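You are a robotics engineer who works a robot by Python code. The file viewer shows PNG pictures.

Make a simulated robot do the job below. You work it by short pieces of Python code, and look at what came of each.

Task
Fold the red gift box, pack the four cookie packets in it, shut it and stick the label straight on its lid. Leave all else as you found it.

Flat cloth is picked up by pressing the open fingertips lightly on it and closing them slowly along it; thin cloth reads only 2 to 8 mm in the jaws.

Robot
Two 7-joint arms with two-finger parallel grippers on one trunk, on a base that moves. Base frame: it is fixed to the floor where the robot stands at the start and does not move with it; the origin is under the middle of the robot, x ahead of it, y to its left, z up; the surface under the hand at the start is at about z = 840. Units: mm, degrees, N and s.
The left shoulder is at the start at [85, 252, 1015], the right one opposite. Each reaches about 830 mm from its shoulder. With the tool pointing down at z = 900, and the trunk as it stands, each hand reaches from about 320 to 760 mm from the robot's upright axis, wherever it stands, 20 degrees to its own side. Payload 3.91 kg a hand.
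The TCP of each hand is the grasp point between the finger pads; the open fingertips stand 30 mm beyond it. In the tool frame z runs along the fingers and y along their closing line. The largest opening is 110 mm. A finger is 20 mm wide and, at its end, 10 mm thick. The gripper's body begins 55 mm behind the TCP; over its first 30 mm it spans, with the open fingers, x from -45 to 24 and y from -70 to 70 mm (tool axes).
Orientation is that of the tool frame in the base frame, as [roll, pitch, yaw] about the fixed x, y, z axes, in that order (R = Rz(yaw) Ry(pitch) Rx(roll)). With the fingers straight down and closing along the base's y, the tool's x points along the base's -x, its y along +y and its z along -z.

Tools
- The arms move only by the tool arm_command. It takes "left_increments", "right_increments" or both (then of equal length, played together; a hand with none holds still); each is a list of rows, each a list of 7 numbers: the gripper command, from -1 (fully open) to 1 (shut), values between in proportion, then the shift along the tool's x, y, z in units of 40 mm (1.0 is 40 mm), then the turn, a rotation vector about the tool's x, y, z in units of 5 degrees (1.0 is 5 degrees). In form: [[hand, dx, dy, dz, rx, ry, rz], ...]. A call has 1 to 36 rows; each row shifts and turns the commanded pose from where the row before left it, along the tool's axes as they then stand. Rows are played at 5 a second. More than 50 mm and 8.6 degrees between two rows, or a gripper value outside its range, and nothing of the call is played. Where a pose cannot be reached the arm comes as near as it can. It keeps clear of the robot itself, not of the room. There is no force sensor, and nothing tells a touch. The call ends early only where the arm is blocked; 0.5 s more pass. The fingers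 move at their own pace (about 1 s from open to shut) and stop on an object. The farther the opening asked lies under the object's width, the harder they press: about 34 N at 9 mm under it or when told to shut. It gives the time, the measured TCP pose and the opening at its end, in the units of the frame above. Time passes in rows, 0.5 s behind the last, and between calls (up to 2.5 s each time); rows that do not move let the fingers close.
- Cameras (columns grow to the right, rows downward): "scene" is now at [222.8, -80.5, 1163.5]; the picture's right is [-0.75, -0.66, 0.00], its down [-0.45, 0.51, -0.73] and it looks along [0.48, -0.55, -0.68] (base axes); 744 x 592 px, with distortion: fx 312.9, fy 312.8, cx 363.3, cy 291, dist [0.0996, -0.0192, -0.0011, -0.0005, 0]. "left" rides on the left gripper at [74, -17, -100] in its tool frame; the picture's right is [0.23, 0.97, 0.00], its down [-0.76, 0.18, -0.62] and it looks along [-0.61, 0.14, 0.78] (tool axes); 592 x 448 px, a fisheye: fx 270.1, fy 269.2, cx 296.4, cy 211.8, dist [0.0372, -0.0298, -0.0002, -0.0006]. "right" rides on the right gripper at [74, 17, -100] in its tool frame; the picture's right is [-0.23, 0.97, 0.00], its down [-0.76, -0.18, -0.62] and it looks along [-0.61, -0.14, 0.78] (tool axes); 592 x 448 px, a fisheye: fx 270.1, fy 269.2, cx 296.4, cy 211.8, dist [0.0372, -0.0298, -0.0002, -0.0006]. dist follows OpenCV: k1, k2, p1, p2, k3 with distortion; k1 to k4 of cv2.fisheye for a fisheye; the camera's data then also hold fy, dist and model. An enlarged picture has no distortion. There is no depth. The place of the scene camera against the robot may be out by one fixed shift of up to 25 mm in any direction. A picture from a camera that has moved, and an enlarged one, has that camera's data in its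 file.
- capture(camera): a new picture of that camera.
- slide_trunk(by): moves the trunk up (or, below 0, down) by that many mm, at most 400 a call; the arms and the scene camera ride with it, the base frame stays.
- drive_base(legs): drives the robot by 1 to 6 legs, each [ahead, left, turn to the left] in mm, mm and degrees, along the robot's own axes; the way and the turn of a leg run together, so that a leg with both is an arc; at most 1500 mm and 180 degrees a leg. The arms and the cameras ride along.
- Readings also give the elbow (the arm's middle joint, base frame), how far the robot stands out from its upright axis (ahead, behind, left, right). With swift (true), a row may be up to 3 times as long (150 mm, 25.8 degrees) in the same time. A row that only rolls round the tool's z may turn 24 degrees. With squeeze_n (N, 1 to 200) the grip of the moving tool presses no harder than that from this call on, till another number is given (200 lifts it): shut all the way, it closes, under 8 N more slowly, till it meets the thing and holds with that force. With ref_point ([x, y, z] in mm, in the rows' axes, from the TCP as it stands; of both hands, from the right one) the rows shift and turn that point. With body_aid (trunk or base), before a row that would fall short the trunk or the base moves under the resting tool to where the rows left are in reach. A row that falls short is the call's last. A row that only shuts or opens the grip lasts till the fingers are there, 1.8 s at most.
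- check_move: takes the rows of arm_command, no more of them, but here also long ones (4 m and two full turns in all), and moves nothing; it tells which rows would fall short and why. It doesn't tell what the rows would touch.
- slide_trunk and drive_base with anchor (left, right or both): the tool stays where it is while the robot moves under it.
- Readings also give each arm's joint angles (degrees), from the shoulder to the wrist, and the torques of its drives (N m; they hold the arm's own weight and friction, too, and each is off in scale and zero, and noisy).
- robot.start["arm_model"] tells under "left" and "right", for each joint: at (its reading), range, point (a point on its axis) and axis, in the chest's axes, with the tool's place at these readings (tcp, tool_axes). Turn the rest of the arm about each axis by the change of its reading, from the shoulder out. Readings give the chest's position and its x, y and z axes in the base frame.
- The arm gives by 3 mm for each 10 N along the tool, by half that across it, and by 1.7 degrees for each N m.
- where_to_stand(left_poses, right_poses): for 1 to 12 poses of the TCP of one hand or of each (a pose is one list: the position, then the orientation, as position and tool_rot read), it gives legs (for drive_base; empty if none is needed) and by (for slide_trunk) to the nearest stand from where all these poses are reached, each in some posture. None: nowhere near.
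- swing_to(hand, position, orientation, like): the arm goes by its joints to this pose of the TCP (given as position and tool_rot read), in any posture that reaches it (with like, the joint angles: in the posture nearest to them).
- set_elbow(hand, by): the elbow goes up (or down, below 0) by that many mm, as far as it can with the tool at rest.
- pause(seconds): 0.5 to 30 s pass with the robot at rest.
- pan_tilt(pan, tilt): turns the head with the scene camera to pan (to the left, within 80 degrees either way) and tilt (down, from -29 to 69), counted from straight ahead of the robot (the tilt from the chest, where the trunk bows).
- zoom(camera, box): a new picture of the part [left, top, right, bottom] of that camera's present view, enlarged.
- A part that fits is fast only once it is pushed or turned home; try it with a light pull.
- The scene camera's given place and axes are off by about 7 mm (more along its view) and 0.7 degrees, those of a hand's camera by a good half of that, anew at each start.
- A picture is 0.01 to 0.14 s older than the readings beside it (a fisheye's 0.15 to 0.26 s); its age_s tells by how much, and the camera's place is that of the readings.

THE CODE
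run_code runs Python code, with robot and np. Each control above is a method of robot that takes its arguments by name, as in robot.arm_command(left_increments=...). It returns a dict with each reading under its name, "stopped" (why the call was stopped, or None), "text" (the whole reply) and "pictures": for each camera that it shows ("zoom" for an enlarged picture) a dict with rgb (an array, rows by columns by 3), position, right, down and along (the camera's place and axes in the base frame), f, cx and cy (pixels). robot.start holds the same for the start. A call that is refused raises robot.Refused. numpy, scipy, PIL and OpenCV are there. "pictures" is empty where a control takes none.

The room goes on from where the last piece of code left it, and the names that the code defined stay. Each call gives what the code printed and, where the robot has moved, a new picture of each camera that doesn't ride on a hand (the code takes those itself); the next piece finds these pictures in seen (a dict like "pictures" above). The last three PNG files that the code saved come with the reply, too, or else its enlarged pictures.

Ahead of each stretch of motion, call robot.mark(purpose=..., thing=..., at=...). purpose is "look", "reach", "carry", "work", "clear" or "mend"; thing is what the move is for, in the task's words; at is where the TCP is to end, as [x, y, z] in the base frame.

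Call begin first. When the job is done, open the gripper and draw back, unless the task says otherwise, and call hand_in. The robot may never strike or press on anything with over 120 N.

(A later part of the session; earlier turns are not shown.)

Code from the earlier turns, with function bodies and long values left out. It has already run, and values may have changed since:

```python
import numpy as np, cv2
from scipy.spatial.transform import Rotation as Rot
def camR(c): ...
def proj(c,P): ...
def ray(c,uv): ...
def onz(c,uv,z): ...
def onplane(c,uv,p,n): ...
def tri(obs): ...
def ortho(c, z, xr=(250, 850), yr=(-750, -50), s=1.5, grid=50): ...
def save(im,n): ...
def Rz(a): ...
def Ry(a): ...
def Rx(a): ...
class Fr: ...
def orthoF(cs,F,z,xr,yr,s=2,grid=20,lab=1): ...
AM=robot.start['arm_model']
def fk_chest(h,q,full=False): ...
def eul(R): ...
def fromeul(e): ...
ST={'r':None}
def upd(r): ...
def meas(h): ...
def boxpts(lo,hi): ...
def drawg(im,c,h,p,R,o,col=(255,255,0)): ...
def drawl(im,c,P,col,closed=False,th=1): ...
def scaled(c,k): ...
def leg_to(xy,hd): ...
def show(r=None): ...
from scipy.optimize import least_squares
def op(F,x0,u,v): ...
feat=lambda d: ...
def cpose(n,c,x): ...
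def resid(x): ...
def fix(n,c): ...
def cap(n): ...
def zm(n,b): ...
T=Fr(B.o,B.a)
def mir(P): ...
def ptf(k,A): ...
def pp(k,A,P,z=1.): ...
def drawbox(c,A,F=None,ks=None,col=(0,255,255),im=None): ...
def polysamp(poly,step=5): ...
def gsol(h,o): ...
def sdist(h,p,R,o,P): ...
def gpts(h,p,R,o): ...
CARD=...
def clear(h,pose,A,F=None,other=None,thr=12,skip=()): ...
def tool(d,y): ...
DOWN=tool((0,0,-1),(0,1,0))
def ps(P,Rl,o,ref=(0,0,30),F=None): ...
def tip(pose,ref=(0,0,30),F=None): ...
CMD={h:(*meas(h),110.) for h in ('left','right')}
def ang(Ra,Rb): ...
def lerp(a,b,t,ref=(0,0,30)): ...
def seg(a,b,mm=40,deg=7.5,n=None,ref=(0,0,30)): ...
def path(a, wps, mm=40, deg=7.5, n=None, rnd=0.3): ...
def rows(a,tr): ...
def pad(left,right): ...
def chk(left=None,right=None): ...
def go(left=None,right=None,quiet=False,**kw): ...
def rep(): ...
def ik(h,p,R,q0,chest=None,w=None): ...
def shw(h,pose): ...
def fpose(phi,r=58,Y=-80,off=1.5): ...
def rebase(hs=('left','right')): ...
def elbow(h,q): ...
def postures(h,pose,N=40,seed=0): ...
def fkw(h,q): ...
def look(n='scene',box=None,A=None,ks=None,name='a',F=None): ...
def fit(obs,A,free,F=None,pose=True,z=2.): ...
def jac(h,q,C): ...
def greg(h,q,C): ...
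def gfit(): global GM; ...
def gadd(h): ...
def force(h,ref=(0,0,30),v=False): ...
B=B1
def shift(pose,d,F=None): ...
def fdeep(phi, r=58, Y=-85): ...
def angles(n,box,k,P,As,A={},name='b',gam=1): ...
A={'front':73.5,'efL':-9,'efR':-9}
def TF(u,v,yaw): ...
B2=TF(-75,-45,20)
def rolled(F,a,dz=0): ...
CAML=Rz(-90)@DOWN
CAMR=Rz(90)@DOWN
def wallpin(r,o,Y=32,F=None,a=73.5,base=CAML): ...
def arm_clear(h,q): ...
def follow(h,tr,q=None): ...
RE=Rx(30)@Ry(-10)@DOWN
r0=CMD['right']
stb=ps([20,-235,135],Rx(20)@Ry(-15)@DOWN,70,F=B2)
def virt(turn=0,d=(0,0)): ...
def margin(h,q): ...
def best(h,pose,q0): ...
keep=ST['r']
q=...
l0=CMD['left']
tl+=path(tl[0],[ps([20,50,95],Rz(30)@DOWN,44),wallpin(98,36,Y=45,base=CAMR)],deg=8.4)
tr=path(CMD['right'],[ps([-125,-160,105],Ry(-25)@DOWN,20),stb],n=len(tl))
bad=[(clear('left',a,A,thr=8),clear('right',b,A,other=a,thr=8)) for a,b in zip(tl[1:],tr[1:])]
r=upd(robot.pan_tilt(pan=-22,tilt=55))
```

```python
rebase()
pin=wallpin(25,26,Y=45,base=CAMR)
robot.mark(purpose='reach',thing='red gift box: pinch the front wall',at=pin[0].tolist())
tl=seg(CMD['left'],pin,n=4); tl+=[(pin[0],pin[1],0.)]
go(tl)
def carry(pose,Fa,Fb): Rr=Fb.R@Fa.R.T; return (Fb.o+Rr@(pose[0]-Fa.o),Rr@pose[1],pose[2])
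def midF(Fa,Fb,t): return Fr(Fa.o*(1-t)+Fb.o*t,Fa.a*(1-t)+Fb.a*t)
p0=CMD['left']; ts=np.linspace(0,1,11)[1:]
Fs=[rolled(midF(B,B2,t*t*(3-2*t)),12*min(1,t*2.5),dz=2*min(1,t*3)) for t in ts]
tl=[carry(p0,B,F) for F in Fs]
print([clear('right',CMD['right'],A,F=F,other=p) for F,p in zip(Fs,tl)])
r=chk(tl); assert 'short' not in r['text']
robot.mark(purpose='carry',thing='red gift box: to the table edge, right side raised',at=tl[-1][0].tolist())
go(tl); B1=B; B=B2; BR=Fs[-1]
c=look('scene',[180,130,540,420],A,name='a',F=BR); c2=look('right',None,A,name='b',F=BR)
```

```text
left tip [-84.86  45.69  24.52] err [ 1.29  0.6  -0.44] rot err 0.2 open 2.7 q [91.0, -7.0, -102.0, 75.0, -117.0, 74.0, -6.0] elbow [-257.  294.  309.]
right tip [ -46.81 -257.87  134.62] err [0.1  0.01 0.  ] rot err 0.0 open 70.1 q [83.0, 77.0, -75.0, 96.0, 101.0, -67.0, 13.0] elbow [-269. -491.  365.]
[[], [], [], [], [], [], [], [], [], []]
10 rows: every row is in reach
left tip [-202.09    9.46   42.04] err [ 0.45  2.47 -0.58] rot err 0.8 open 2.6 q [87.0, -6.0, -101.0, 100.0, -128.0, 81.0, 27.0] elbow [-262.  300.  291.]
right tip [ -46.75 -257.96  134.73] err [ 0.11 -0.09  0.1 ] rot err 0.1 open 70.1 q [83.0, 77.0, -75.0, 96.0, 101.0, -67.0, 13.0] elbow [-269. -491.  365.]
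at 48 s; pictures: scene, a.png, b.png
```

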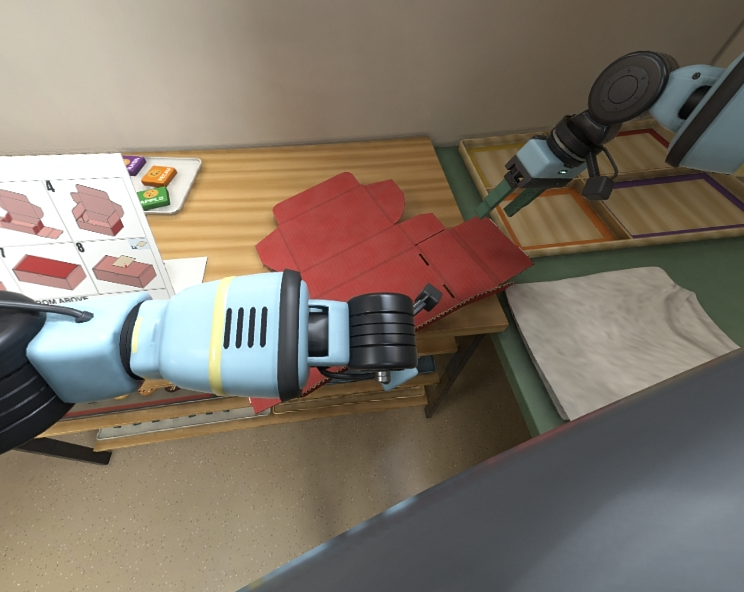

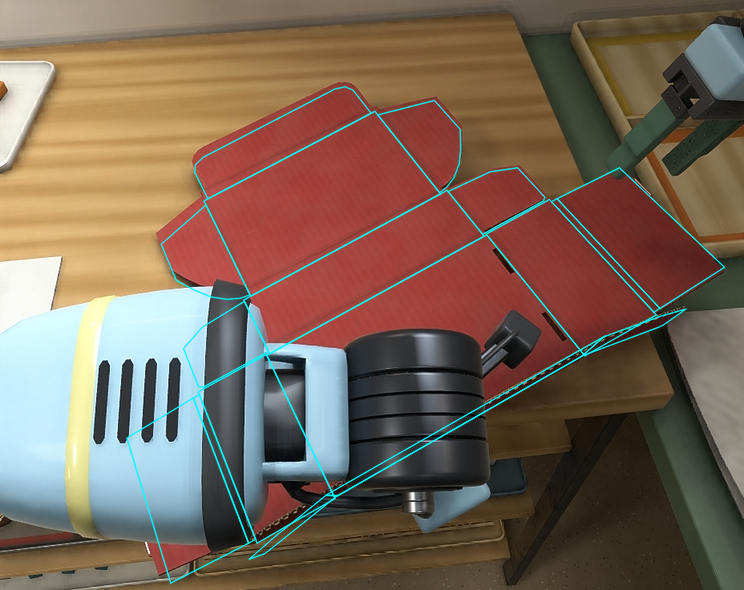

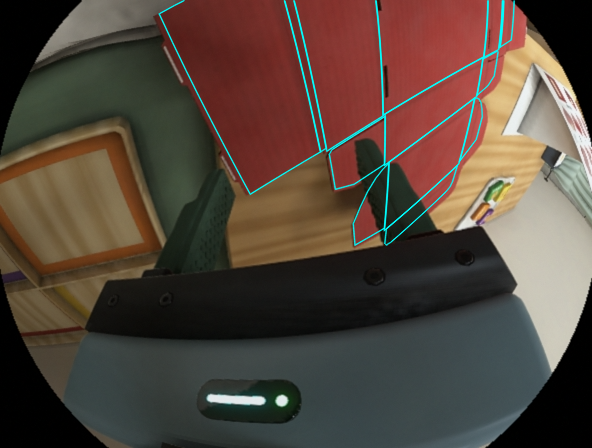

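```python
def epose(th,depth,tau,gam,o,F=None,X=113,gap=0):
    F=F or B; tipw=F.w(pp('ebR',{'ebR':th},[(X,-194.5)],z=-.3))[0]; R=B.R@Rx(tau)@Ry(-gam)@DOWN
    return (tipw-R@np.array([0,-o/2+gap,30-depth]),R,float(o))
e0=epose(0,20,30,0,64,F=BR,gap=3)
pre1=shift(e0,[2,-26,48]); pre2=shift(e0,[0,-22,2])
tr=path(CMD['right'],[pre1,pre2,e0],mm=25)
for p in tr: print(tip(p),clear('right',p,A,F=BR,other=CMD['left'],thr=8))
rs=np.linspace(12,0,6)[1:]; Fs=[rolled(B,a,dz=a/6) for a in rs]; ths=np.linspace(0,55,6)[1:]
tl2=[carry(p0,B1,F) for F in Fs]; tr2=[epose(t,20+1*i,30,0,64,F=F) for i,(t,F) in enumerate(zip(ths,Fs))]
for t,F,p,l in zip(ths,Fs,tr2,tl2): print(t,tip(p,(0,-32,30)),clear('right',p,{**A,'ebR':t},F=F,other=l,thr=8))
sq=[(62,26,28,-3,56),(69,28,21,-6,44),(76,28,14,-9,32),(83,28,7,-12,20),(90,28,0,-15,10)]
tr3=[epose(*s,X=115) for s in sq]
for s,p in zip(sq,tr3): print(s[0],tip(p,(0,-s[4]/2,30)),clear('right',p,{**A,'ebR':s[0]},other=tl2[-1],thr=8))
chk([CMD['left']]*len(tr)+tl2,tr+tr2+tr3);
```

```text
[  42.9  -222.75  129.88] []
[  62.97 -210.44  125.15] []
[  82.99 -198.15  120.44] []
[ 102.58 -185.96  114.29] []
[ 114.32 -177.14   97.19] []
[ 113.25 -174.17   72.57] []
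[ 113.   -152.51   64.9 ] ['ebR/tip:4', 'ebR/fing:7']
11.0 [ 113.   -176.62   50.79] ['ebR/tip:1', 'ebR/fing:6']
22.0 [ 113.   -173.13   49.67] ['ebR/tip:1', 'ebR/fing:5']
33.0 [ 113.   -167.73   47.71] ['ebR/tip:1', 'ebR/fing:5']
44.0 [ 113.   -160.56   44.71] ['ebR/tip:1', 'ebR/fing:4']
55.0 [ 113.  -151.8   40.5] ['ebR/tip:1', 'ebR/fing:3']
62 [ 113.64 -143.93   43.24] ['ebR/tip:1', 'ebR/fing:1']
69 [ 112.07 -137.93   44.09] ['ebR/tip:1', 'ebR/fing:1']
76 [ 110.62 -132.59   46.14] ['ebR/tip:1', 'ebR/fing:1']
83 [ 109.18 -127.03   47.6 ] ['ebR/tip:1', 'ebR/fing:1']
90 [ 107.75 -121.3    48.45] ['ebR/tip:1', 'ebR/fing:1']
17 rows: every row is in reach
at 48 s; pictures: scene
```

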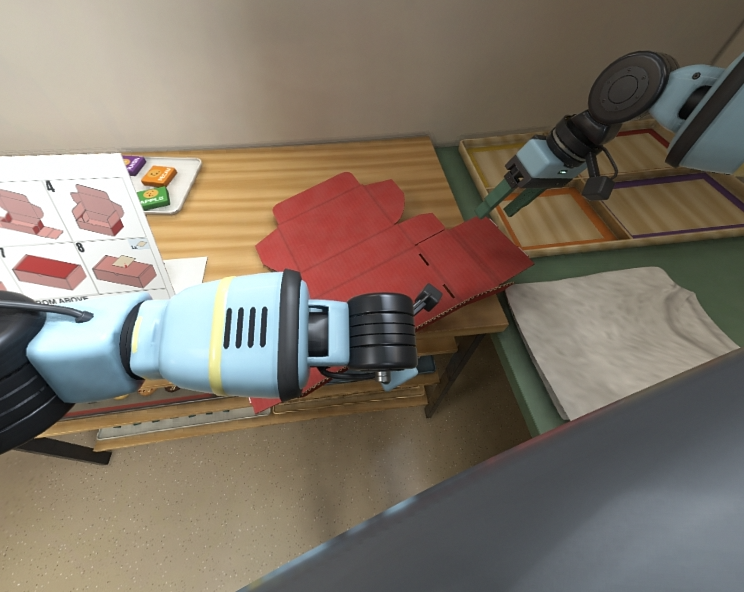

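```python
robot.mark(purpose='reach',thing='red gift box: right back ear',at=e0[0].tolist())
go(right=tr)
c2=look('right',None,A,['ebR','back','sideR'],name='b',F=BR)
ths=np.linspace(0,40,6)[1:]; tr2=[epose(t,21+1*i,30,0,64,F=F) for i,(t,F) in enumerate(zip(ths,Fs))]
robot.mark(purpose='work',thing='red gift box: lay it flat and raise the right back ear',at=tr2[-1][0].tolist())
go(tl2,tr2); A['ebR']=40
c=look('scene',[180,130,540,420],A,name='a'); c2=look('right',None,A,['ebR','back','sideR'],name='c')
```

```text
left tip [-85.07  54.55  42.22] err [ 0.96  2.35 -0.38] rot err 0.8 open 2.6 q [87.0, -6.0, -101.0, 100.0, -128.0, 81.0, 27.0] elbow [-262.  296.  288.]
right tip [ 114.02 -150.46   64.32] err [ 1.1   1.87 -0.68] rot err 0.5 open 63.7 q [83.0, 46.0, -77.0, 59.0, 110.0, -79.0, 1.0] elbow [-161. -361.  308.]
left tip [-87.43  46.17  25.34] err [-1.34  1.37  0.36] rot err 0.6 open 2.6 q [87.0, -14.0, -103.0, 88.0, -122.0, 86.0, 22.0] elbow [-263.  251.  292.]
right tip [ 113.6  -136.36   42.77] err [0.61 1.24 0.48] rot err 0.3 open 64.7 q [81.0, 45.0, -77.0, 59.0, 109.0, -76.0, 1.0] elbow [-165. -354.  299.]
at 52 s; pictures: scene, b.png, a.png, c.png
```

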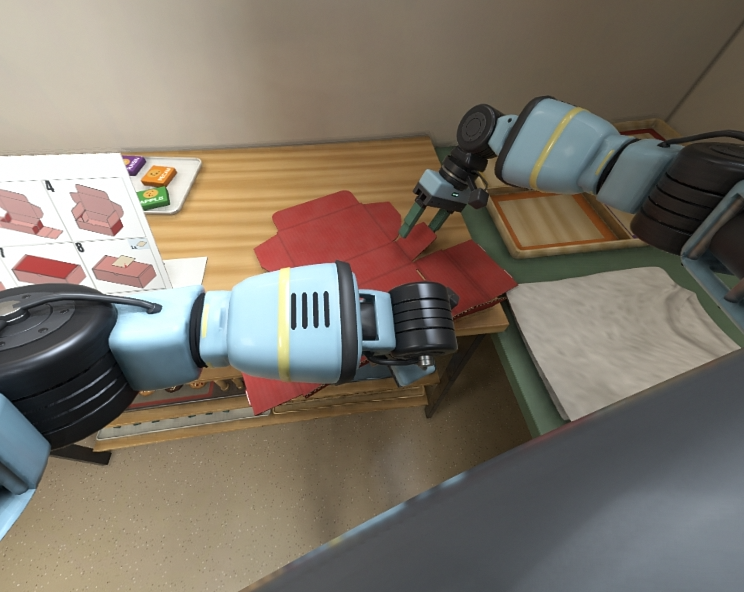

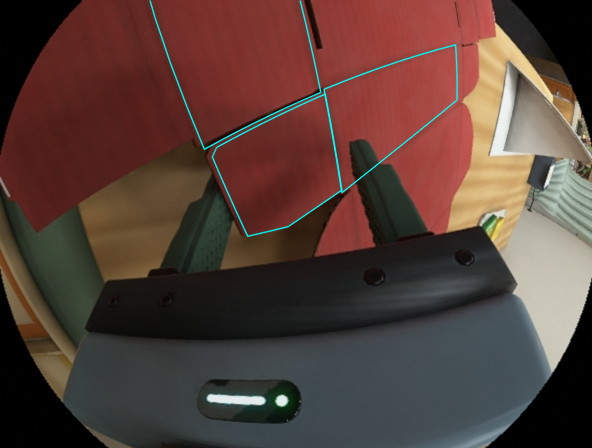

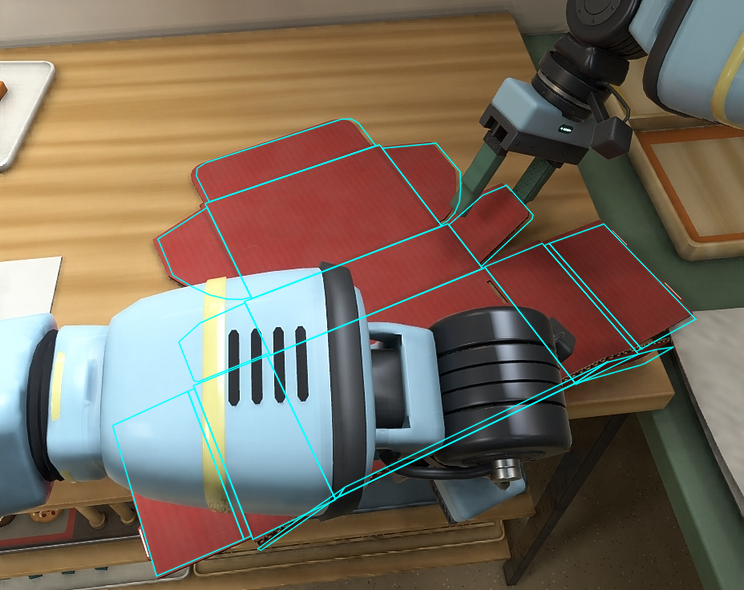

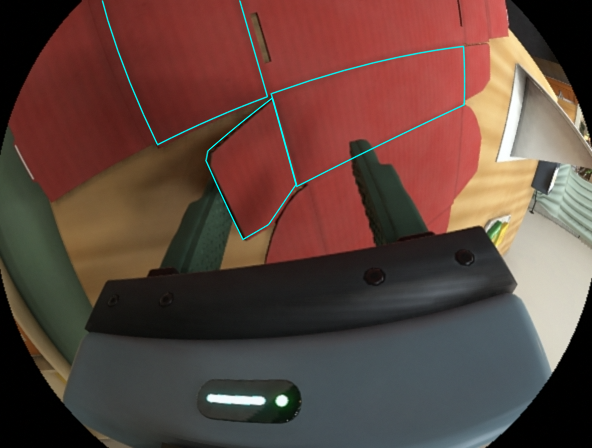

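```python
Lh=ps([6,42,-12],DOWN,60)
l0=CMD['left']; tl=[(l0[0],l0[1],30.)]
tl+=path(tl[0],[wallpin(100,34,Y=45,base=CAMR),ps([-20,42,95],Rz(30)@DOWN,50),ps([6,42,12],DOWN,60)],deg=8.4,rnd=.25)
print([clear('left',p,A,other=CMD['right'],thr=6) for p in tl])
tl+=seg(tl[-1],Lh,n=4)
Lhm=shift(Lh,[0,0,13.5])
print(clear('left',Lhm,{**A,'back':93,'ebR':90}),clear('right',ps([25,-120,2],Ry(-28)@DOWN,3),{**A,'back':92,'ebR':90},other=Lhm),clear('right',ps([35,-120,2],Ry(-8)@DOWN,3),{**A,'back':82,'ebR':90},other=Lhm))
r=chk(tl); assert 'short' not in r['text']
robot.mark(purpose='reach',thing='red gift box: hold the base',at=Lh[0].tolist())
go(tl); print(force('left'))
c=look('scene',[180,130,540,420],A,name='a'); c2=look('right',None,A,['ebR','back','sideR','inR'],name='c')
```

```text
[[], [], [], [], [], [], [], [], [], [], [], [], [], []]
['base/tip:0', 'TABLE:2'] ['base/tip:-2', 'front/cam:-4', 'ebR/tip:1', 'ebR/fing:1', 'efR/cam:-3', 'sideR/tip:-2', 'TABLE:-3', 'HAND/hous:38'] ['base/tip:-0', 'ebR/tip:1', 'ebR/fing:1', 'sideR/tip:-0', 'TABLE:1', 'HAND/hous:38']
18 rows: every row is in reach
left tip [ 6.4  41.98  2.  ] err [ 0.25  0.03 14.  ] rot err 0.5 open 60.9 q [88.0, -16.0, -100.0, 55.0, -100.0, 76.0, -101.0] elbow [-261.  236.  300.]
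right tip [ 111.15 -135.25   40.07] err [-1.8   2.35 -2.22] rot err 0.3 open 64.0 q [81.0, 45.0, -77.0, 59.0, 109.0, -76.0, 1.0] elbow [-161. -353.  296.]
[  2.18  -7.2  -43.51]
at 56 s; pictures: scene, a.png, c.png
```

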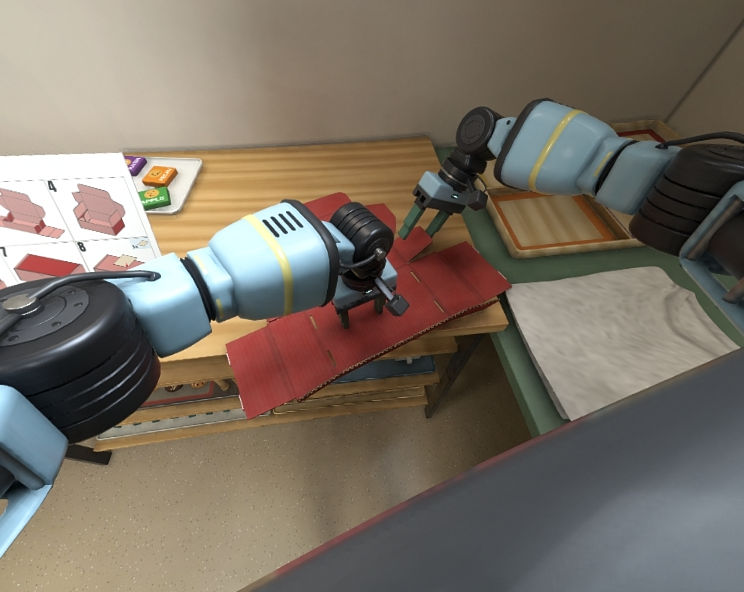

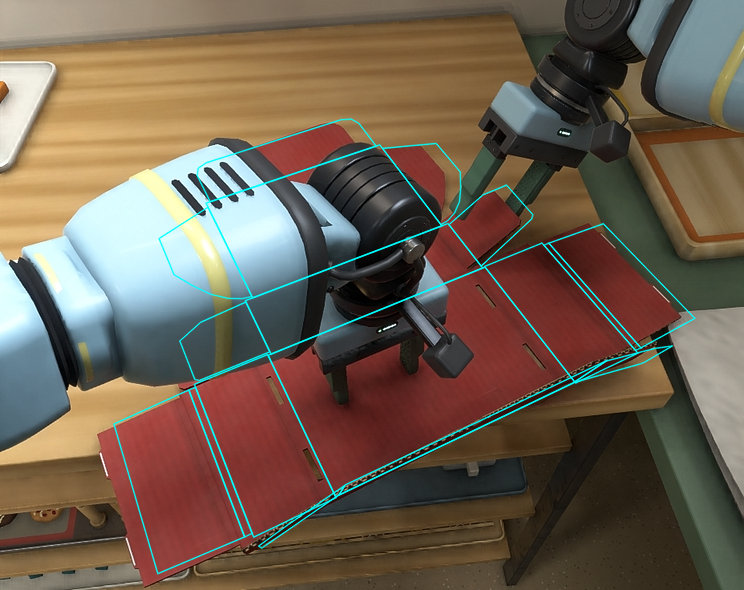

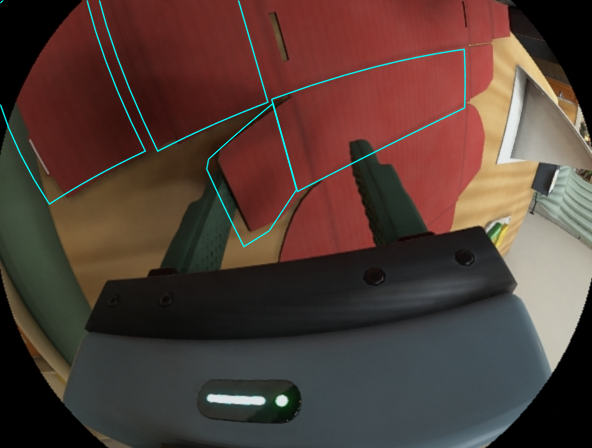

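```python
z=zm('right',[140,60,380,280])
obs=[(c,'inL',(73,274),(97,433)),(c,'inL',(-73,274),(144,586)),(c,'inR',(73,-274),(589,226)),(c,'base',(42,117),(275.5,390)),(c,'base',(-42,117),(313,464)),(c,'base',(42,-117),(486,295)),(c,'base',(-42,-117),(534,355)),(c2,'base',(42,-117),(280,36)),(c2,'ebR',(134,-194.5),(250,230))]
Bn,An=fit(obs,A,['ebR'])
save(drawbox(z,An,Bn,['ebR','back','sideR']),'b'); save(drawbox(c,An,Bn),'a')
p,R=meas('right'); print('ear tip in tool',(Bn.w(pp('ebR',An,[(113,-194.5)],z=-.3))[0]-p)@R)
```

```text
fit: T pos [-79.83 -32.69   0.  ] yaw 21.0 {'front': 73.5, 'efL': -9.0, 'efR': -9.0, 'ebR': 28.2} rms 0.87 max 2.1
ear tip in tool [ -4.6  -33.52  16.32]
at 56 s; pictures: b.png, a.png
```

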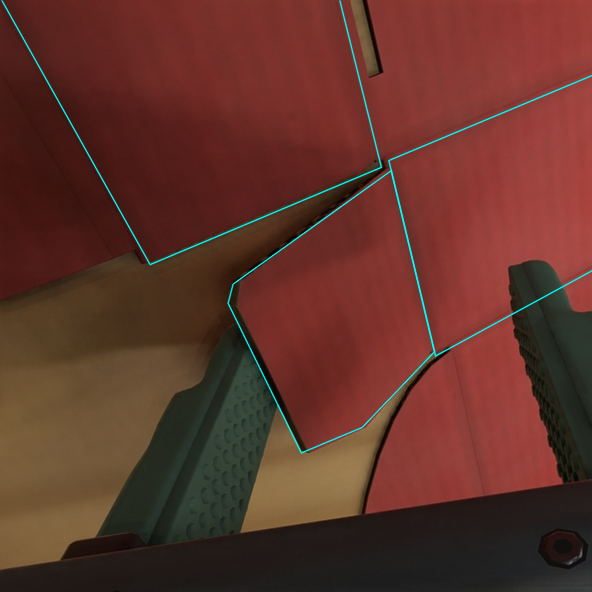

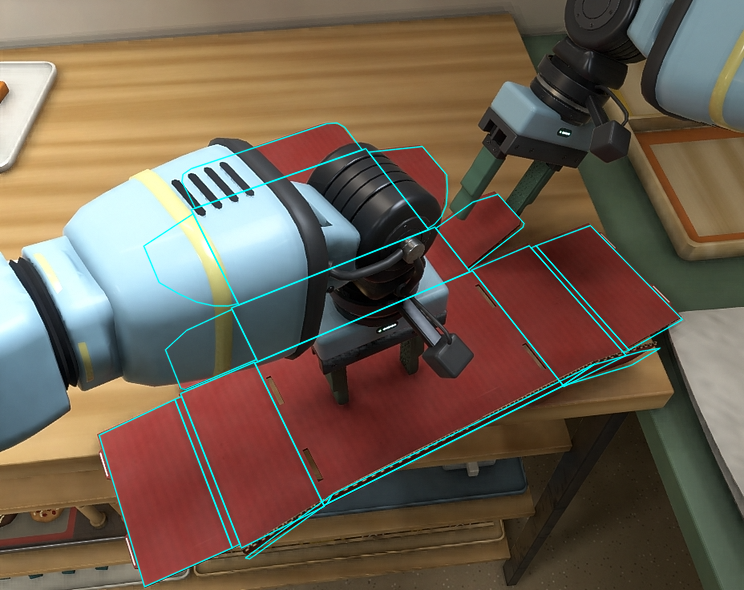

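```python
B=Bn; A=An; rebase(['right'])
sq=[(36,15,30,0,64),(45,17,30,0,64),(54,21,30,0,60),(62,26,28,-3,52),(69,28,21,-6,42),(76,28,14,-9,30),(83,28,7,-12,18),(90,28,0,-15,8)]
tr3=[epose(*s,X=112+4*i/7) for i,s in enumerate(sq)]
last=epose(90,28,0,-15,2.7,X=116); tr3.append((last[0],last[1],0.))
Lm=(*meas('left'),60)
for s,p in zip(sq,tr3): print(s[0],tip(p,(0,-s[4]/2,30)),clear('right',p,{**A,'ebR':s[0]},other=Lm,thr=8))
robot.mark(purpose='work',thing='red gift box: fold the right back ear and take hold of it',at=tr3[-1][0].tolist())
go(right=tr3+[tr3[-1]],squeeze_n=9); A['ebR']=90
c=look('scene',[180,130,540,420],A,name='a'); c2=look('right',[140,60,420,280],A,['ebR','back','sideR','inR'],name='c')
def tog(a,o):
    return (a[0],a[1],float(o))
p0=CMD['right']; REF=np.array([0,0,16.5]); c0=tip(p0,REF); print('centroid',c0)
def wpose(beta,gam):
    h=np.array([79,0,1.]); P=h+Ry(-beta)@(c0-h); return ps(P,Ry(-gam)@DOWN,0,REF)
bs=np.linspace(0,90,16)[1:]; trw=[wpose(b,min(-15+b,22)) for b in bs]
for b,p in zip(bs,trw): print(b,tip(p),clear('right',tog(p,2.7),{**A,'back':b},other=Lm,thr=8,skip=['ebR']),clear('left',Lm,{**A,'back':b},skip=['base'])[:-1])
chk(right=trw);
```

```text
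36 [ 112.   -173.54   30.75] ['ebR/tip:1']
45 [ 112.57 -165.1    38.04] ['ebR/tip:1']
54 [ 113.14 -154.34   42.32] ['ebR/tip:1', 'ebR/fing:6']
62 [ 112.35 -143.93   43.24] ['ebR/tip:1', 'ebR/fing:1']
69 [ 111.36 -137.93   44.09] ['ebR/tip:1', 'ebR/fing:1']
76 [ 110.48 -132.59   46.14] ['ebR/tip:1', 'ebR/fing:1']
83 [ 109.61 -127.03   47.6 ] ['ebR/tip:1', 'ebR/fing:1']
90 [ 108.75 -121.3    48.45] ['ebR/tip:1', 'ebR/fing:1']
left tip [ 7.37 28.53  2.  ] err [ 0.34 -0.09 14.  ] rot err 0.6 open 60.8 q [88.0, -16.0, -100.0, 55.0, -100.0, 76.0, -101.0] elbow [-260.  235.  299.]
right tip [ 112.18 -122.67   50.7 ] err [ 3.33 -2.63  2.27] rot err 0.3 open 17.7 q [92.0, 29.0, -92.0, 54.0, 91.0, -92.0, 20.0] elbow [-122. -258.  327.]
centroid [ 112.25 -119.95   61.49]
6.0 [ 103.63 -119.95   51.3 ] [] []
12.0 [  98.24 -119.95   53.6 ] ['HAND/body:39'] []
18.0 [  92.63 -119.95   55.33] ['HAND/body:29'] []
24.0 [  86.88 -119.95   56.45] ['HAND/body:26'] []
30.0 [  81.04 -119.95   56.97] ['HAND/body:26'] []
36.0 [  75.18 -119.95   56.88] ['HAND/hous:25'] []
42.0 [  68.29 -119.95   55.69] ['HAND/hous:25'] []
48.0 [  61.35 -119.95   53.67] ['HAND/hous:25'] []
54.0 [  54.66 -119.95   50.94] ['HAND/hous:25'] []
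60.0 [  48.29 -119.95   47.52] ['HAND/hous:25'] []
66.0 [  42.32 -119.95   43.46] ['HAND/hous:25'] []
72.0 [  36.8  -119.95   38.8 ] ['HAND/hous:25'] []
78.0 [  31.8  -119.95   33.58] ['HAND/hous:25'] []
84.0 [  27.37 -119.95   27.87] ['HAND/hous:24'] []
90.0 [  23.56 -119.95   21.73] ['HAND/hous:25'] []
15 rows: every row is in reach
at 61 s; pictures: scene, a.png, c.png
```

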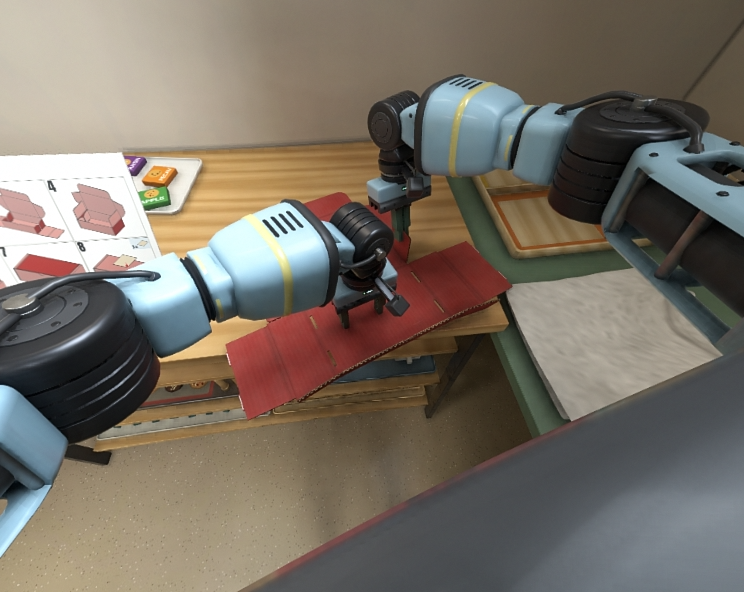

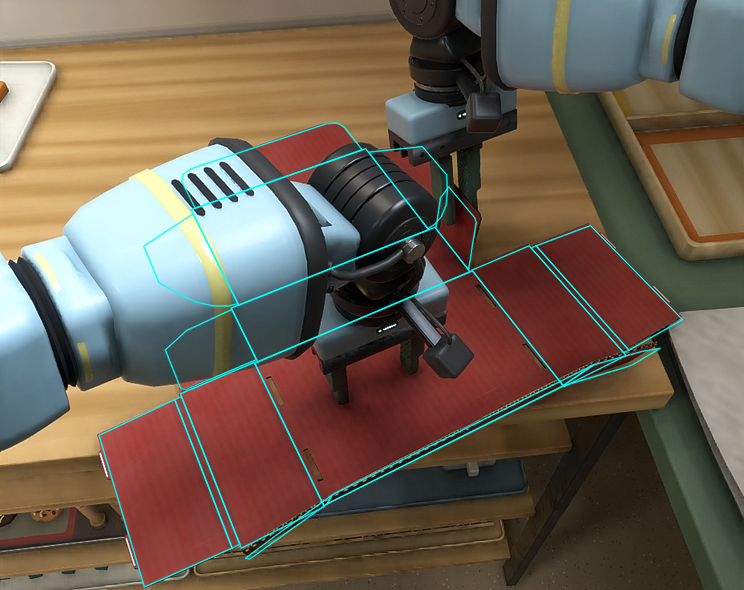

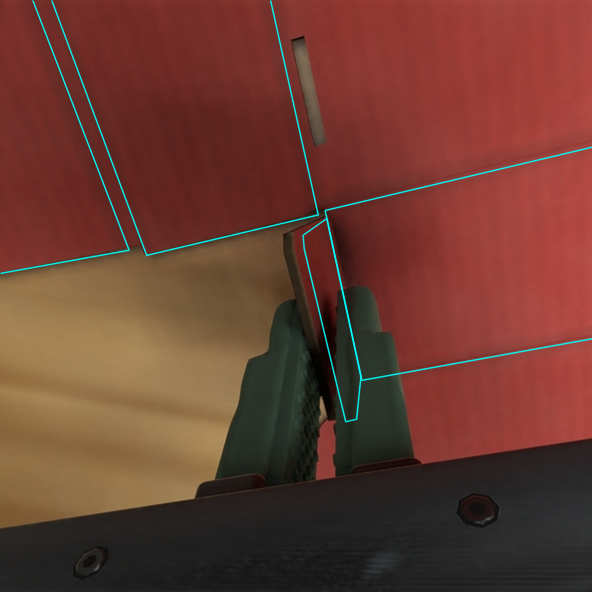

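```python
want=CMD['right']; rebase(['right'])
go(right=[want,want],squeeze_n=9)
c2=look('right',[140,60,420,280],A,['ebR','back','sideR','inR'],name='c')
```

```text
left tip [ 7.32 28.53  2.  ] err [ 0.34 -0.09 14.  ] rot err 0.5 open 60.8 q [88.0, -16.0, -100.0, 55.0, -100.0, 77.0, -101.0] elbow [-262.  234.  298.]
right tip [ 111.62 -120.13   51.47] err [ 2.67 -0.25  3.07] rot err 0.4 open 2.5 q [92.0, 29.0, -91.0, 55.0, 91.0, -92.0, 20.0] elbow [-124. -262.  327.]
at 61 s; pictures: scene, c.png
```

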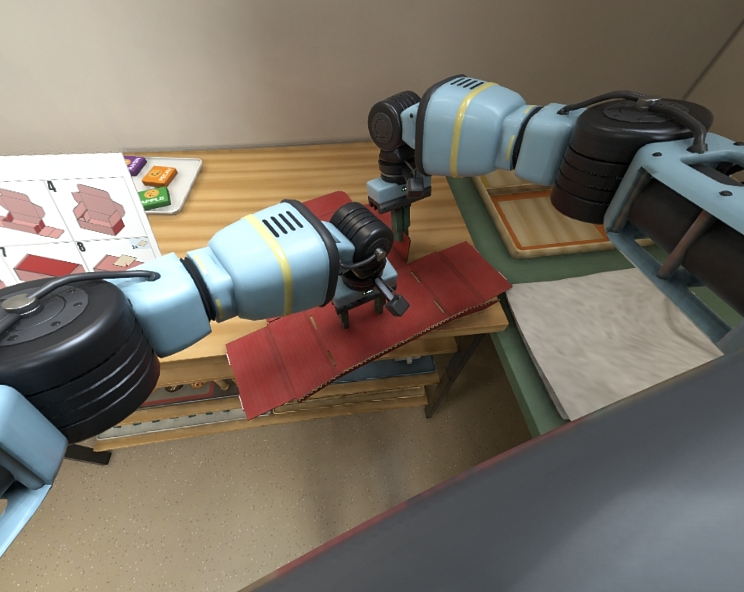

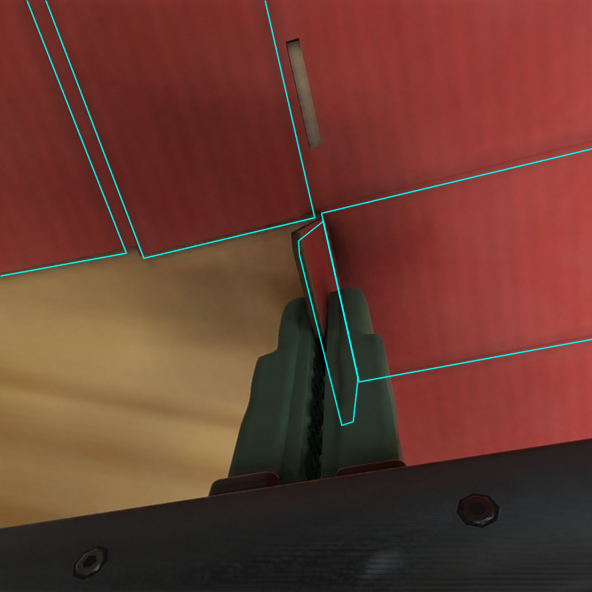

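```python
print('force',force('right',REF))
m=meas('right'); c0=tip(m,(0,0,18)); REF=np.array([0,0,18.]); print(c0)
CMD['right']=(CMD['right'][0]+0.5*(m[0]-CMD['right'][0]),CMD['right'][1],0.)
trw=[wpose(b,min(-15+b,22)) for b in bs]
robot.mark(purpose='work',thing='red gift box: raise the back wall by its ear',at=trw[-1][0].tolist())
go(right=trw[:8]); A['back']=48; print('force',force('right',REF))
c=look('scene',[180,100,540,390],A,name='a'); c2=look('right',None,A,['ebR','back','sideR','inR','lid','dustR'],name='c')
```

```text
force [-4.86  1.7  -0.02]
[ 114.65 -120.16   63.08]
left tip [ 7.31 28.43  2.  ] err [ 0.33 -0.18 14.  ] rot err 0.5 open 60.8 q [88.0, -16.0, -100.0, 55.0, -100.0, 76.0, -101.0] elbow [-262.  234.  298.]
right tip [  61.84 -118.85   59.82] err [0.29 1.34 1.78] rot err 0.7 open 2.7 q [87.0, 58.0, -92.0, 110.0, 58.0, -63.0, 53.0] elbow [-191. -417.  332.]
force [-7.29  2.16  0.77]
at 63 s; pictures: scene, a.png, c.png
```

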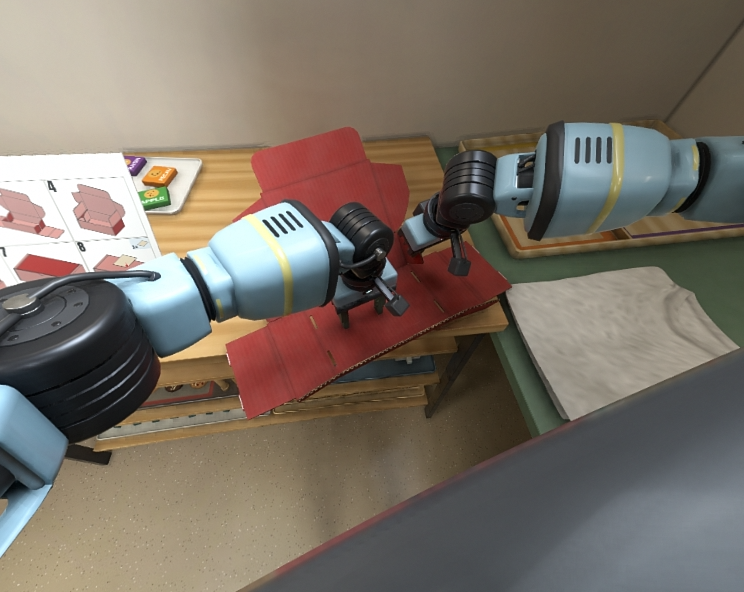

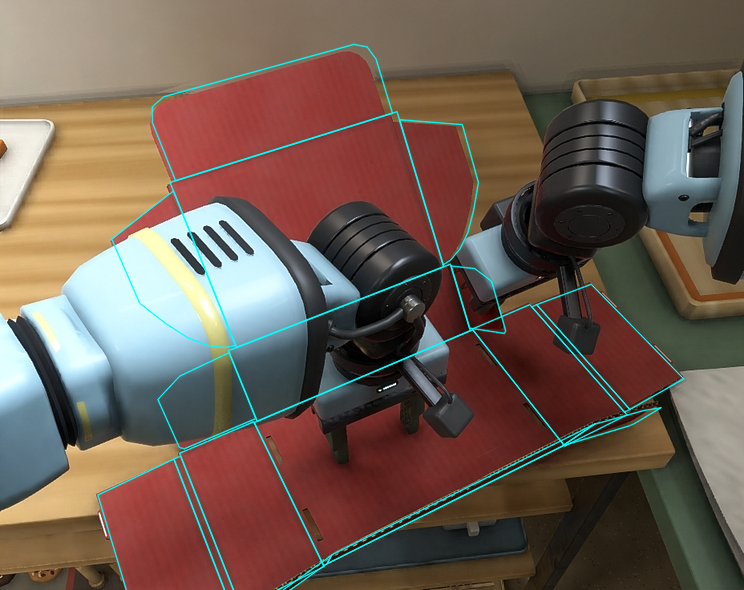

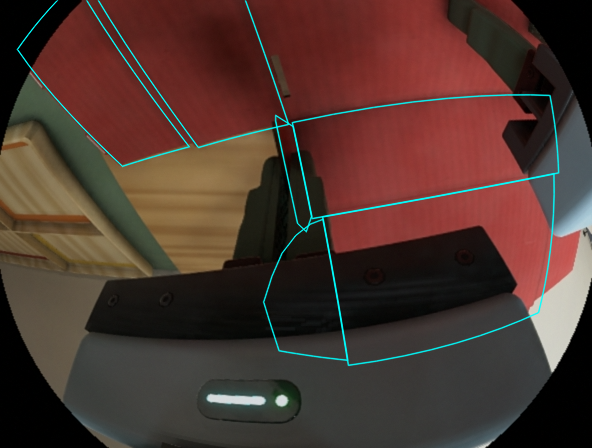

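```python
go(right=trw[8:]); A['back']=88; print('force',force('right',REF))
c=look('scene',[180,60,540,350],A,name='a'); c2=look('right',[100,20,520,300],A,['ebR','back','sideR','lid'],name='c'); c3=look('left',None,A,['ebR','back','ebL','lid'],name='b')
```

```text
left tip [ 7.26 28.44  2.  ] err [ 0.23 -0.17 14.  ] rot err 0.6 open 60.8 q [88.0, -16.0, -100.0, 55.0, -100.0, 76.0, -101.0] elbow [-262.  234.  298.]
right tip [  22.44 -119.69   28.76] err [0.59 0.49 3.06] rot err 0.9 open 2.8 q [82.0, 62.0, -93.0, 116.0, 50.0, -61.0, 58.0] elbow [-213. -436.  321.]
force [-3.97  2.34 -3.24]
at 65 s; pictures: scene, a.png, c.png, b.png
```

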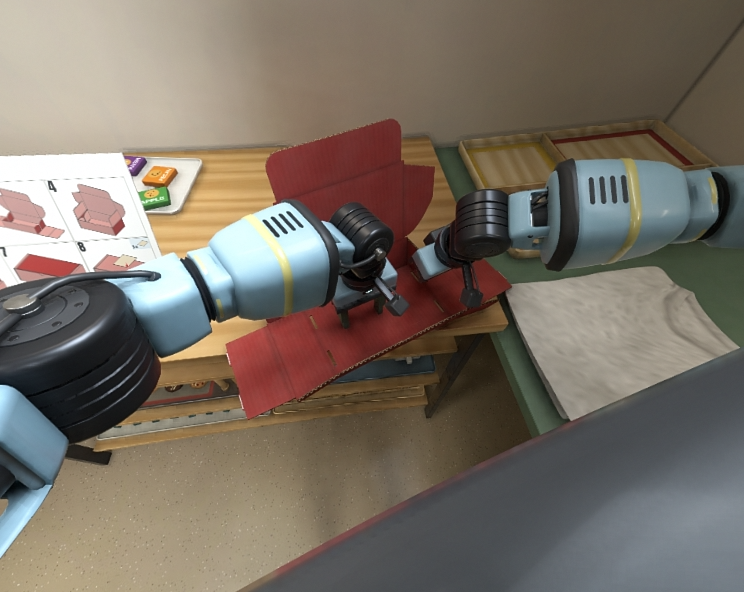

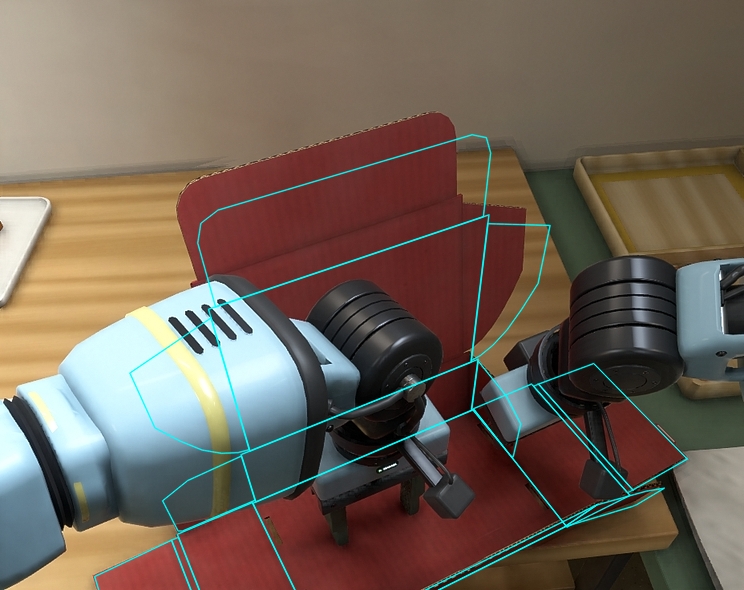

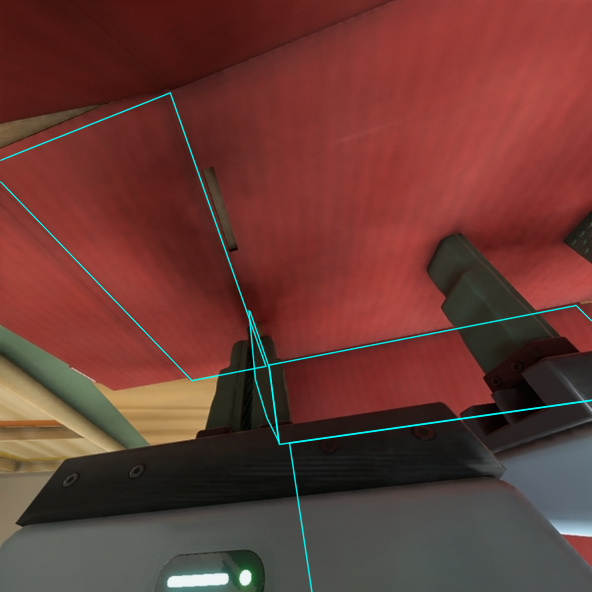

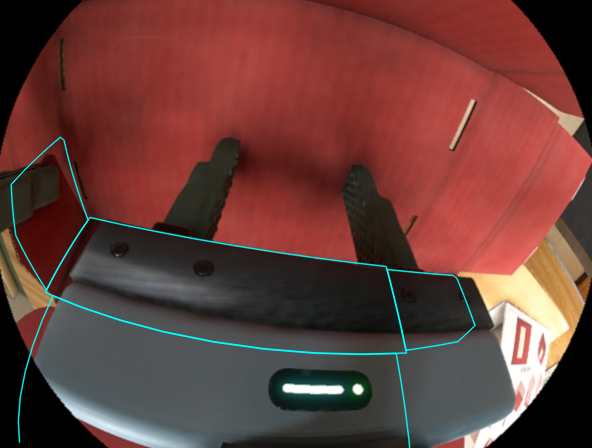

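```python
z=zm('left',[0,110,150,320]); save(drawbox(z,A,ks=['ebR','back']),'b')
obs=[(c,'lid',(306.5,-112),(462,195)),(c,'dustR',(277,-175.5),(525,208)),(c,'tuck',((373,90),(373,-90)),(330,139),1),(c,'lid',(152,-112),(469,356))]
_,An=fit(obs,{**A,'lid':-5,'tuck':0},['back','lid'],pose=False)
save(drawbox(z,An,ks=['ebR','back']),'b'); save(drawbox(c,An),'a')
```

```text
fit: T pos [-79.83 -32.69   0.  ] yaw 21.0 {'front': 73.5, 'efL': -9.0, 'efR': -9.0, 'ebR': 90.0, 'back': 82.2, 'lid': -6.2, 'tuck': 0.0} rms 0.74 max 2.1
at 65 s; pictures: b.png, a.png
```

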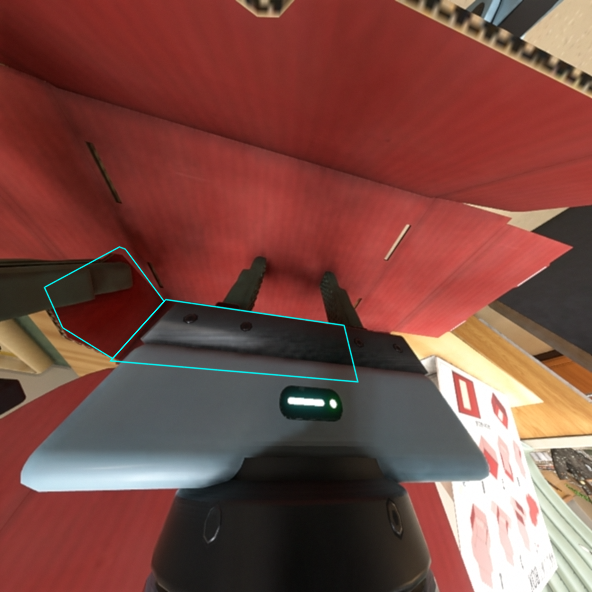

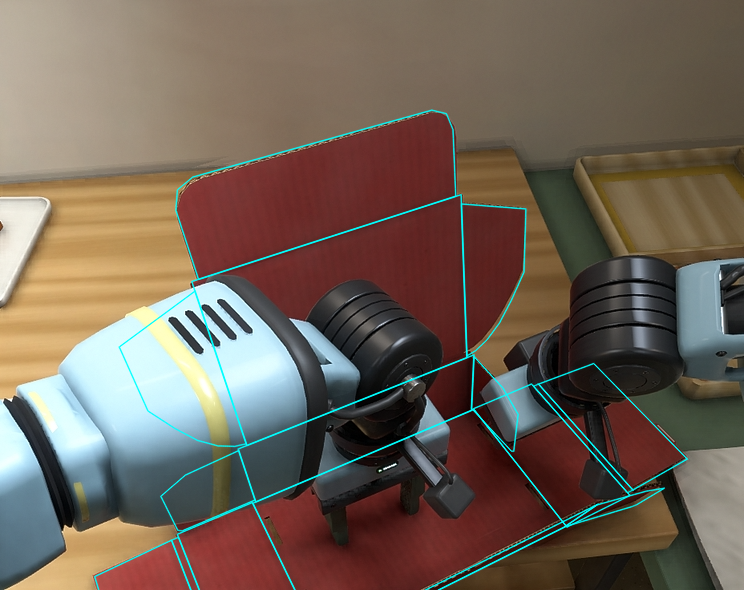

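```python
A=An
Rh=ps([42,-120,3],Ry(-22)@DOWN,0)
print(clear('right',tog(shift(Rh,[0,0,3]),2.7),A,other=Lm,skip=['ebR']))
robot.mark(purpose='work',thing='red gift box: hold back wall and base',at=Rh[0].tolist())
go(right=seg(CMD['right'],Rh,n=6),squeeze_n=6); print('force',force('right'))
c=look('scene',[180,60,540,350],A,name='a'); c3=look('left',[0,110,150,320],A,['ebR','back'],name='b')
```

```text
['base/tip:2', 'front/cam:9', 'efR/cam:10', 'sideR/tip:1', 'TABLE:2', 'HAND/hous:24']
left tip [ 7.74 28.29  2.1 ] err [ 0.7  -0.42 14.1 ] rot err 0.4 open 60.3 q [87.0, -17.0, -101.0, 54.0, -100.0, 76.0, -102.0] elbow [-262.  233.  297.]
right tip [  37.95 -119.99    6.42] err [-4.15  0.    3.38] rot err 0.2 open 2.9 q [81.0, 59.0, -95.0, 110.0, 51.0, -58.0, 57.0] elbow [-203. -422.  313.]
force [ 6.87  3.55 -8.46]
at 66 s; pictures: scene, a.png, b.png
```

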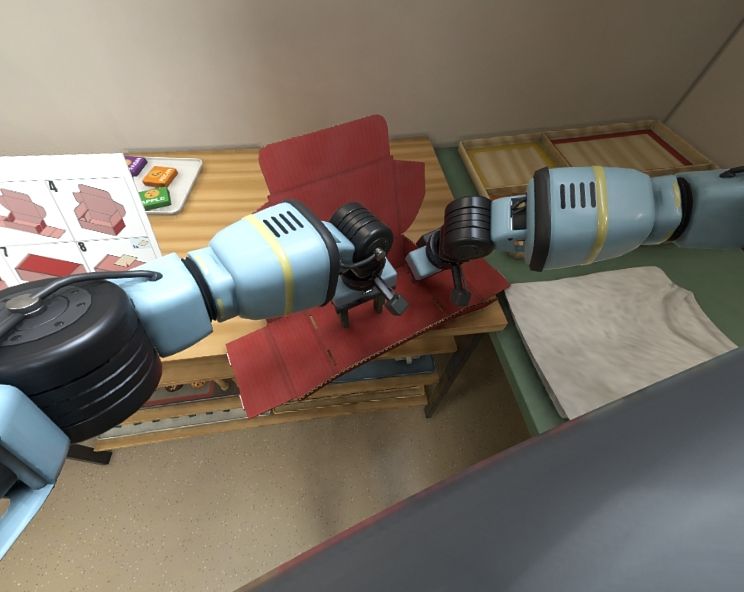

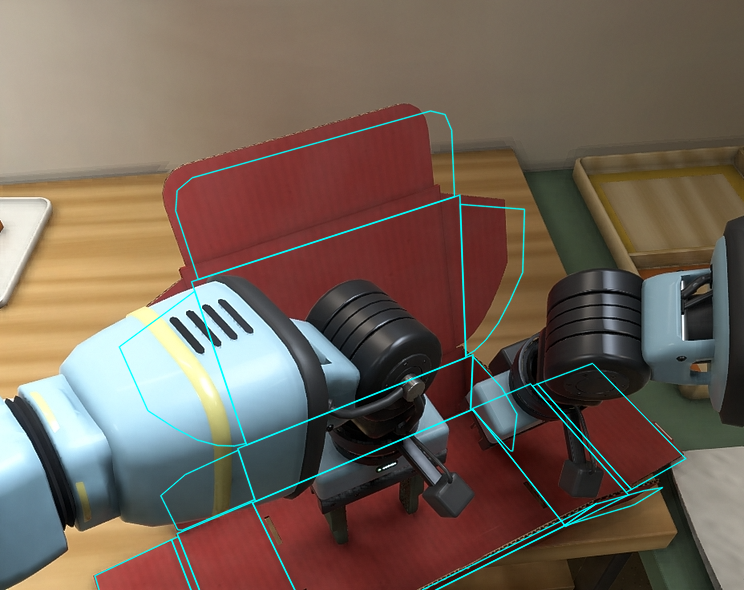

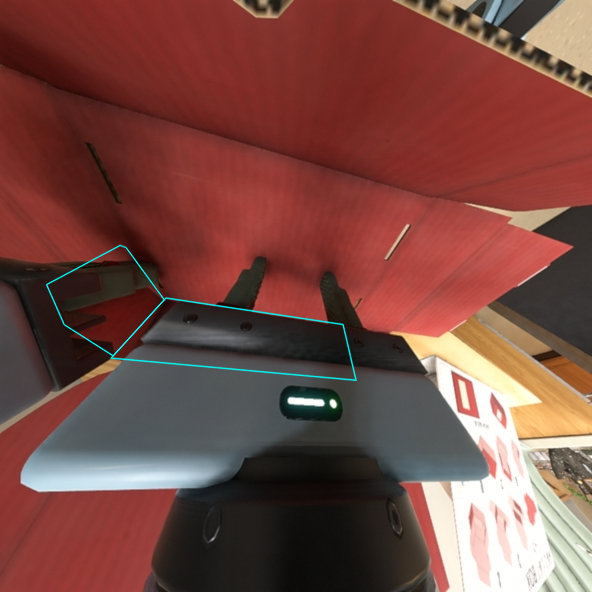

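```python
obs=[(c,'lid',(306.5,-112),(439,185)),(c,'dustR',(277,-175.5),(505,199)),(c,'tuck',((373,90),(373,-90)),(300,130),1),(c,'lid',(306.5,112),(180,267))]
_,An=fit(obs,{**A,'lid':-6.2},['back'],pose=False)
Rp=ps([24,-120,-8],Ry(-22)@DOWN,0)
tr=seg(CMD['right'],ps([25,-120,3],Ry(-22)@DOWN,0),n=4); tr+=seg(tr[-1],Rp,n=3)
go(right=tr,squeeze_n=12); print('force',force('right'))
c=look('scene',[180,60,540,350],A,name='a'); c3=look('right',None,A,['ebR','back','front','efR'],name='b')
```

```text
fit: T pos [-79.83 -32.69   0.  ] yaw 21.0 {'front': 73.5, 'efL': -9.0, 'efR': -9.0, 'ebR': 90.0, 'back': 73.7, 'lid': -6.2, 'tuck': 0.0} rms 0.39 max 1.0
left tip [ 4.98 29.32  2.3 ] err [-2.    0.66 14.3 ] rot err 0.8 open 59.9 q [87.0, -17.0, -101.0, 54.0, -100.0, 76.0, -102.0] elbow [-263.  234.  299.]
right tip [  31.32 -121.43    6.61] err [ 6.79 -1.28 14.38] rot err 1.2 open 2.8 q [80.0, 60.0, -94.0, 111.0, 48.0, -58.0, 59.0] elbow [-206. -429.  313.]
force [ -9.04   5.79 -24.11]
at 68 s; pictures: scene, a.png, b.png
```

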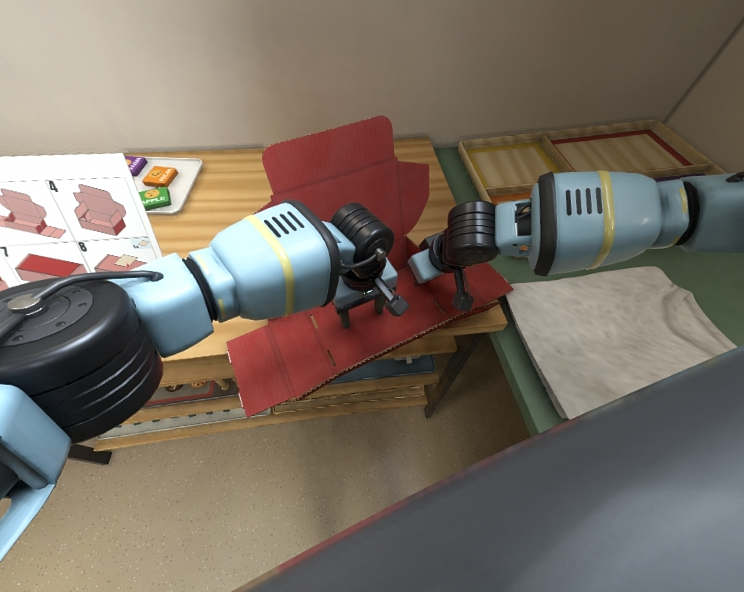

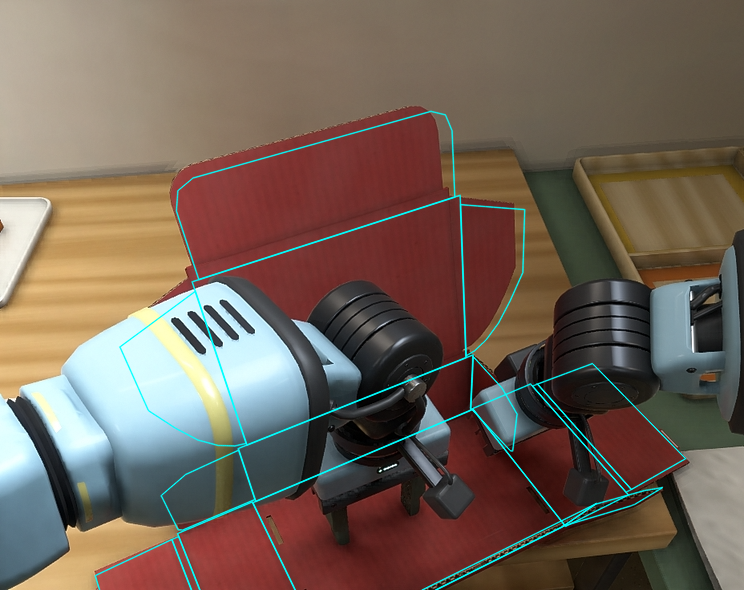

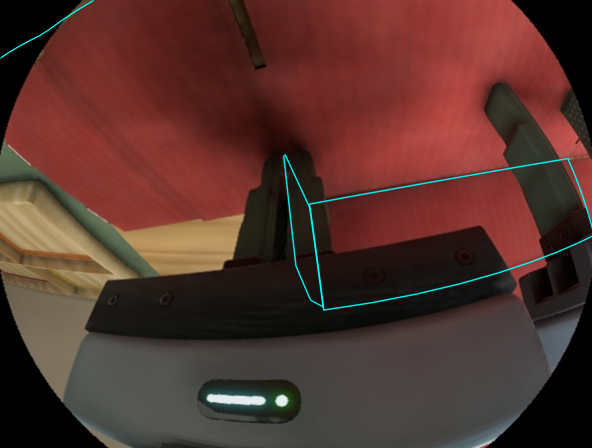

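```python
Rp=ps([17,-120,-8],Ry(-22)@DOWN,0)
tr=seg(CMD['right'],ps([26,-120,5.5],Ry(-22)@DOWN,0),n=2); tr+=seg(tr[-1],ps([12,-120,5.5],Ry(-22)@DOWN,0),n=4); tr+=[tr[-1]]; tr+=seg(tr[-1],Rp,n=3)
go(right=tr,squeeze_n=6); print('force',force('right'))
c=look('scene',[180,60,540,350],A,name='a'); c3=look('left',None,A,['ebR','back','base','inL'],name='b')
```

```text
left tip [ 3.99 28.93  1.4 ] err [-3.05  0.26 13.4 ] rot err 1.3 open 60.0 q [87.0, -17.0, -101.0, 54.0, -100.0, 76.0, -103.0] elbow [-263.  234.  299.]
right tip [  16.88 -120.62    6.34] err [-0.51 -0.51 14.18] rot err 0.9 open 2.9 q [79.0, 61.0, -94.0, 114.0, 48.0, -59.0, 60.0] elbow [-214. -431.  312.]
force [  3.91   7.45 -26.2 ]
at 70 s; pictures: scene, a.png, b.png
```

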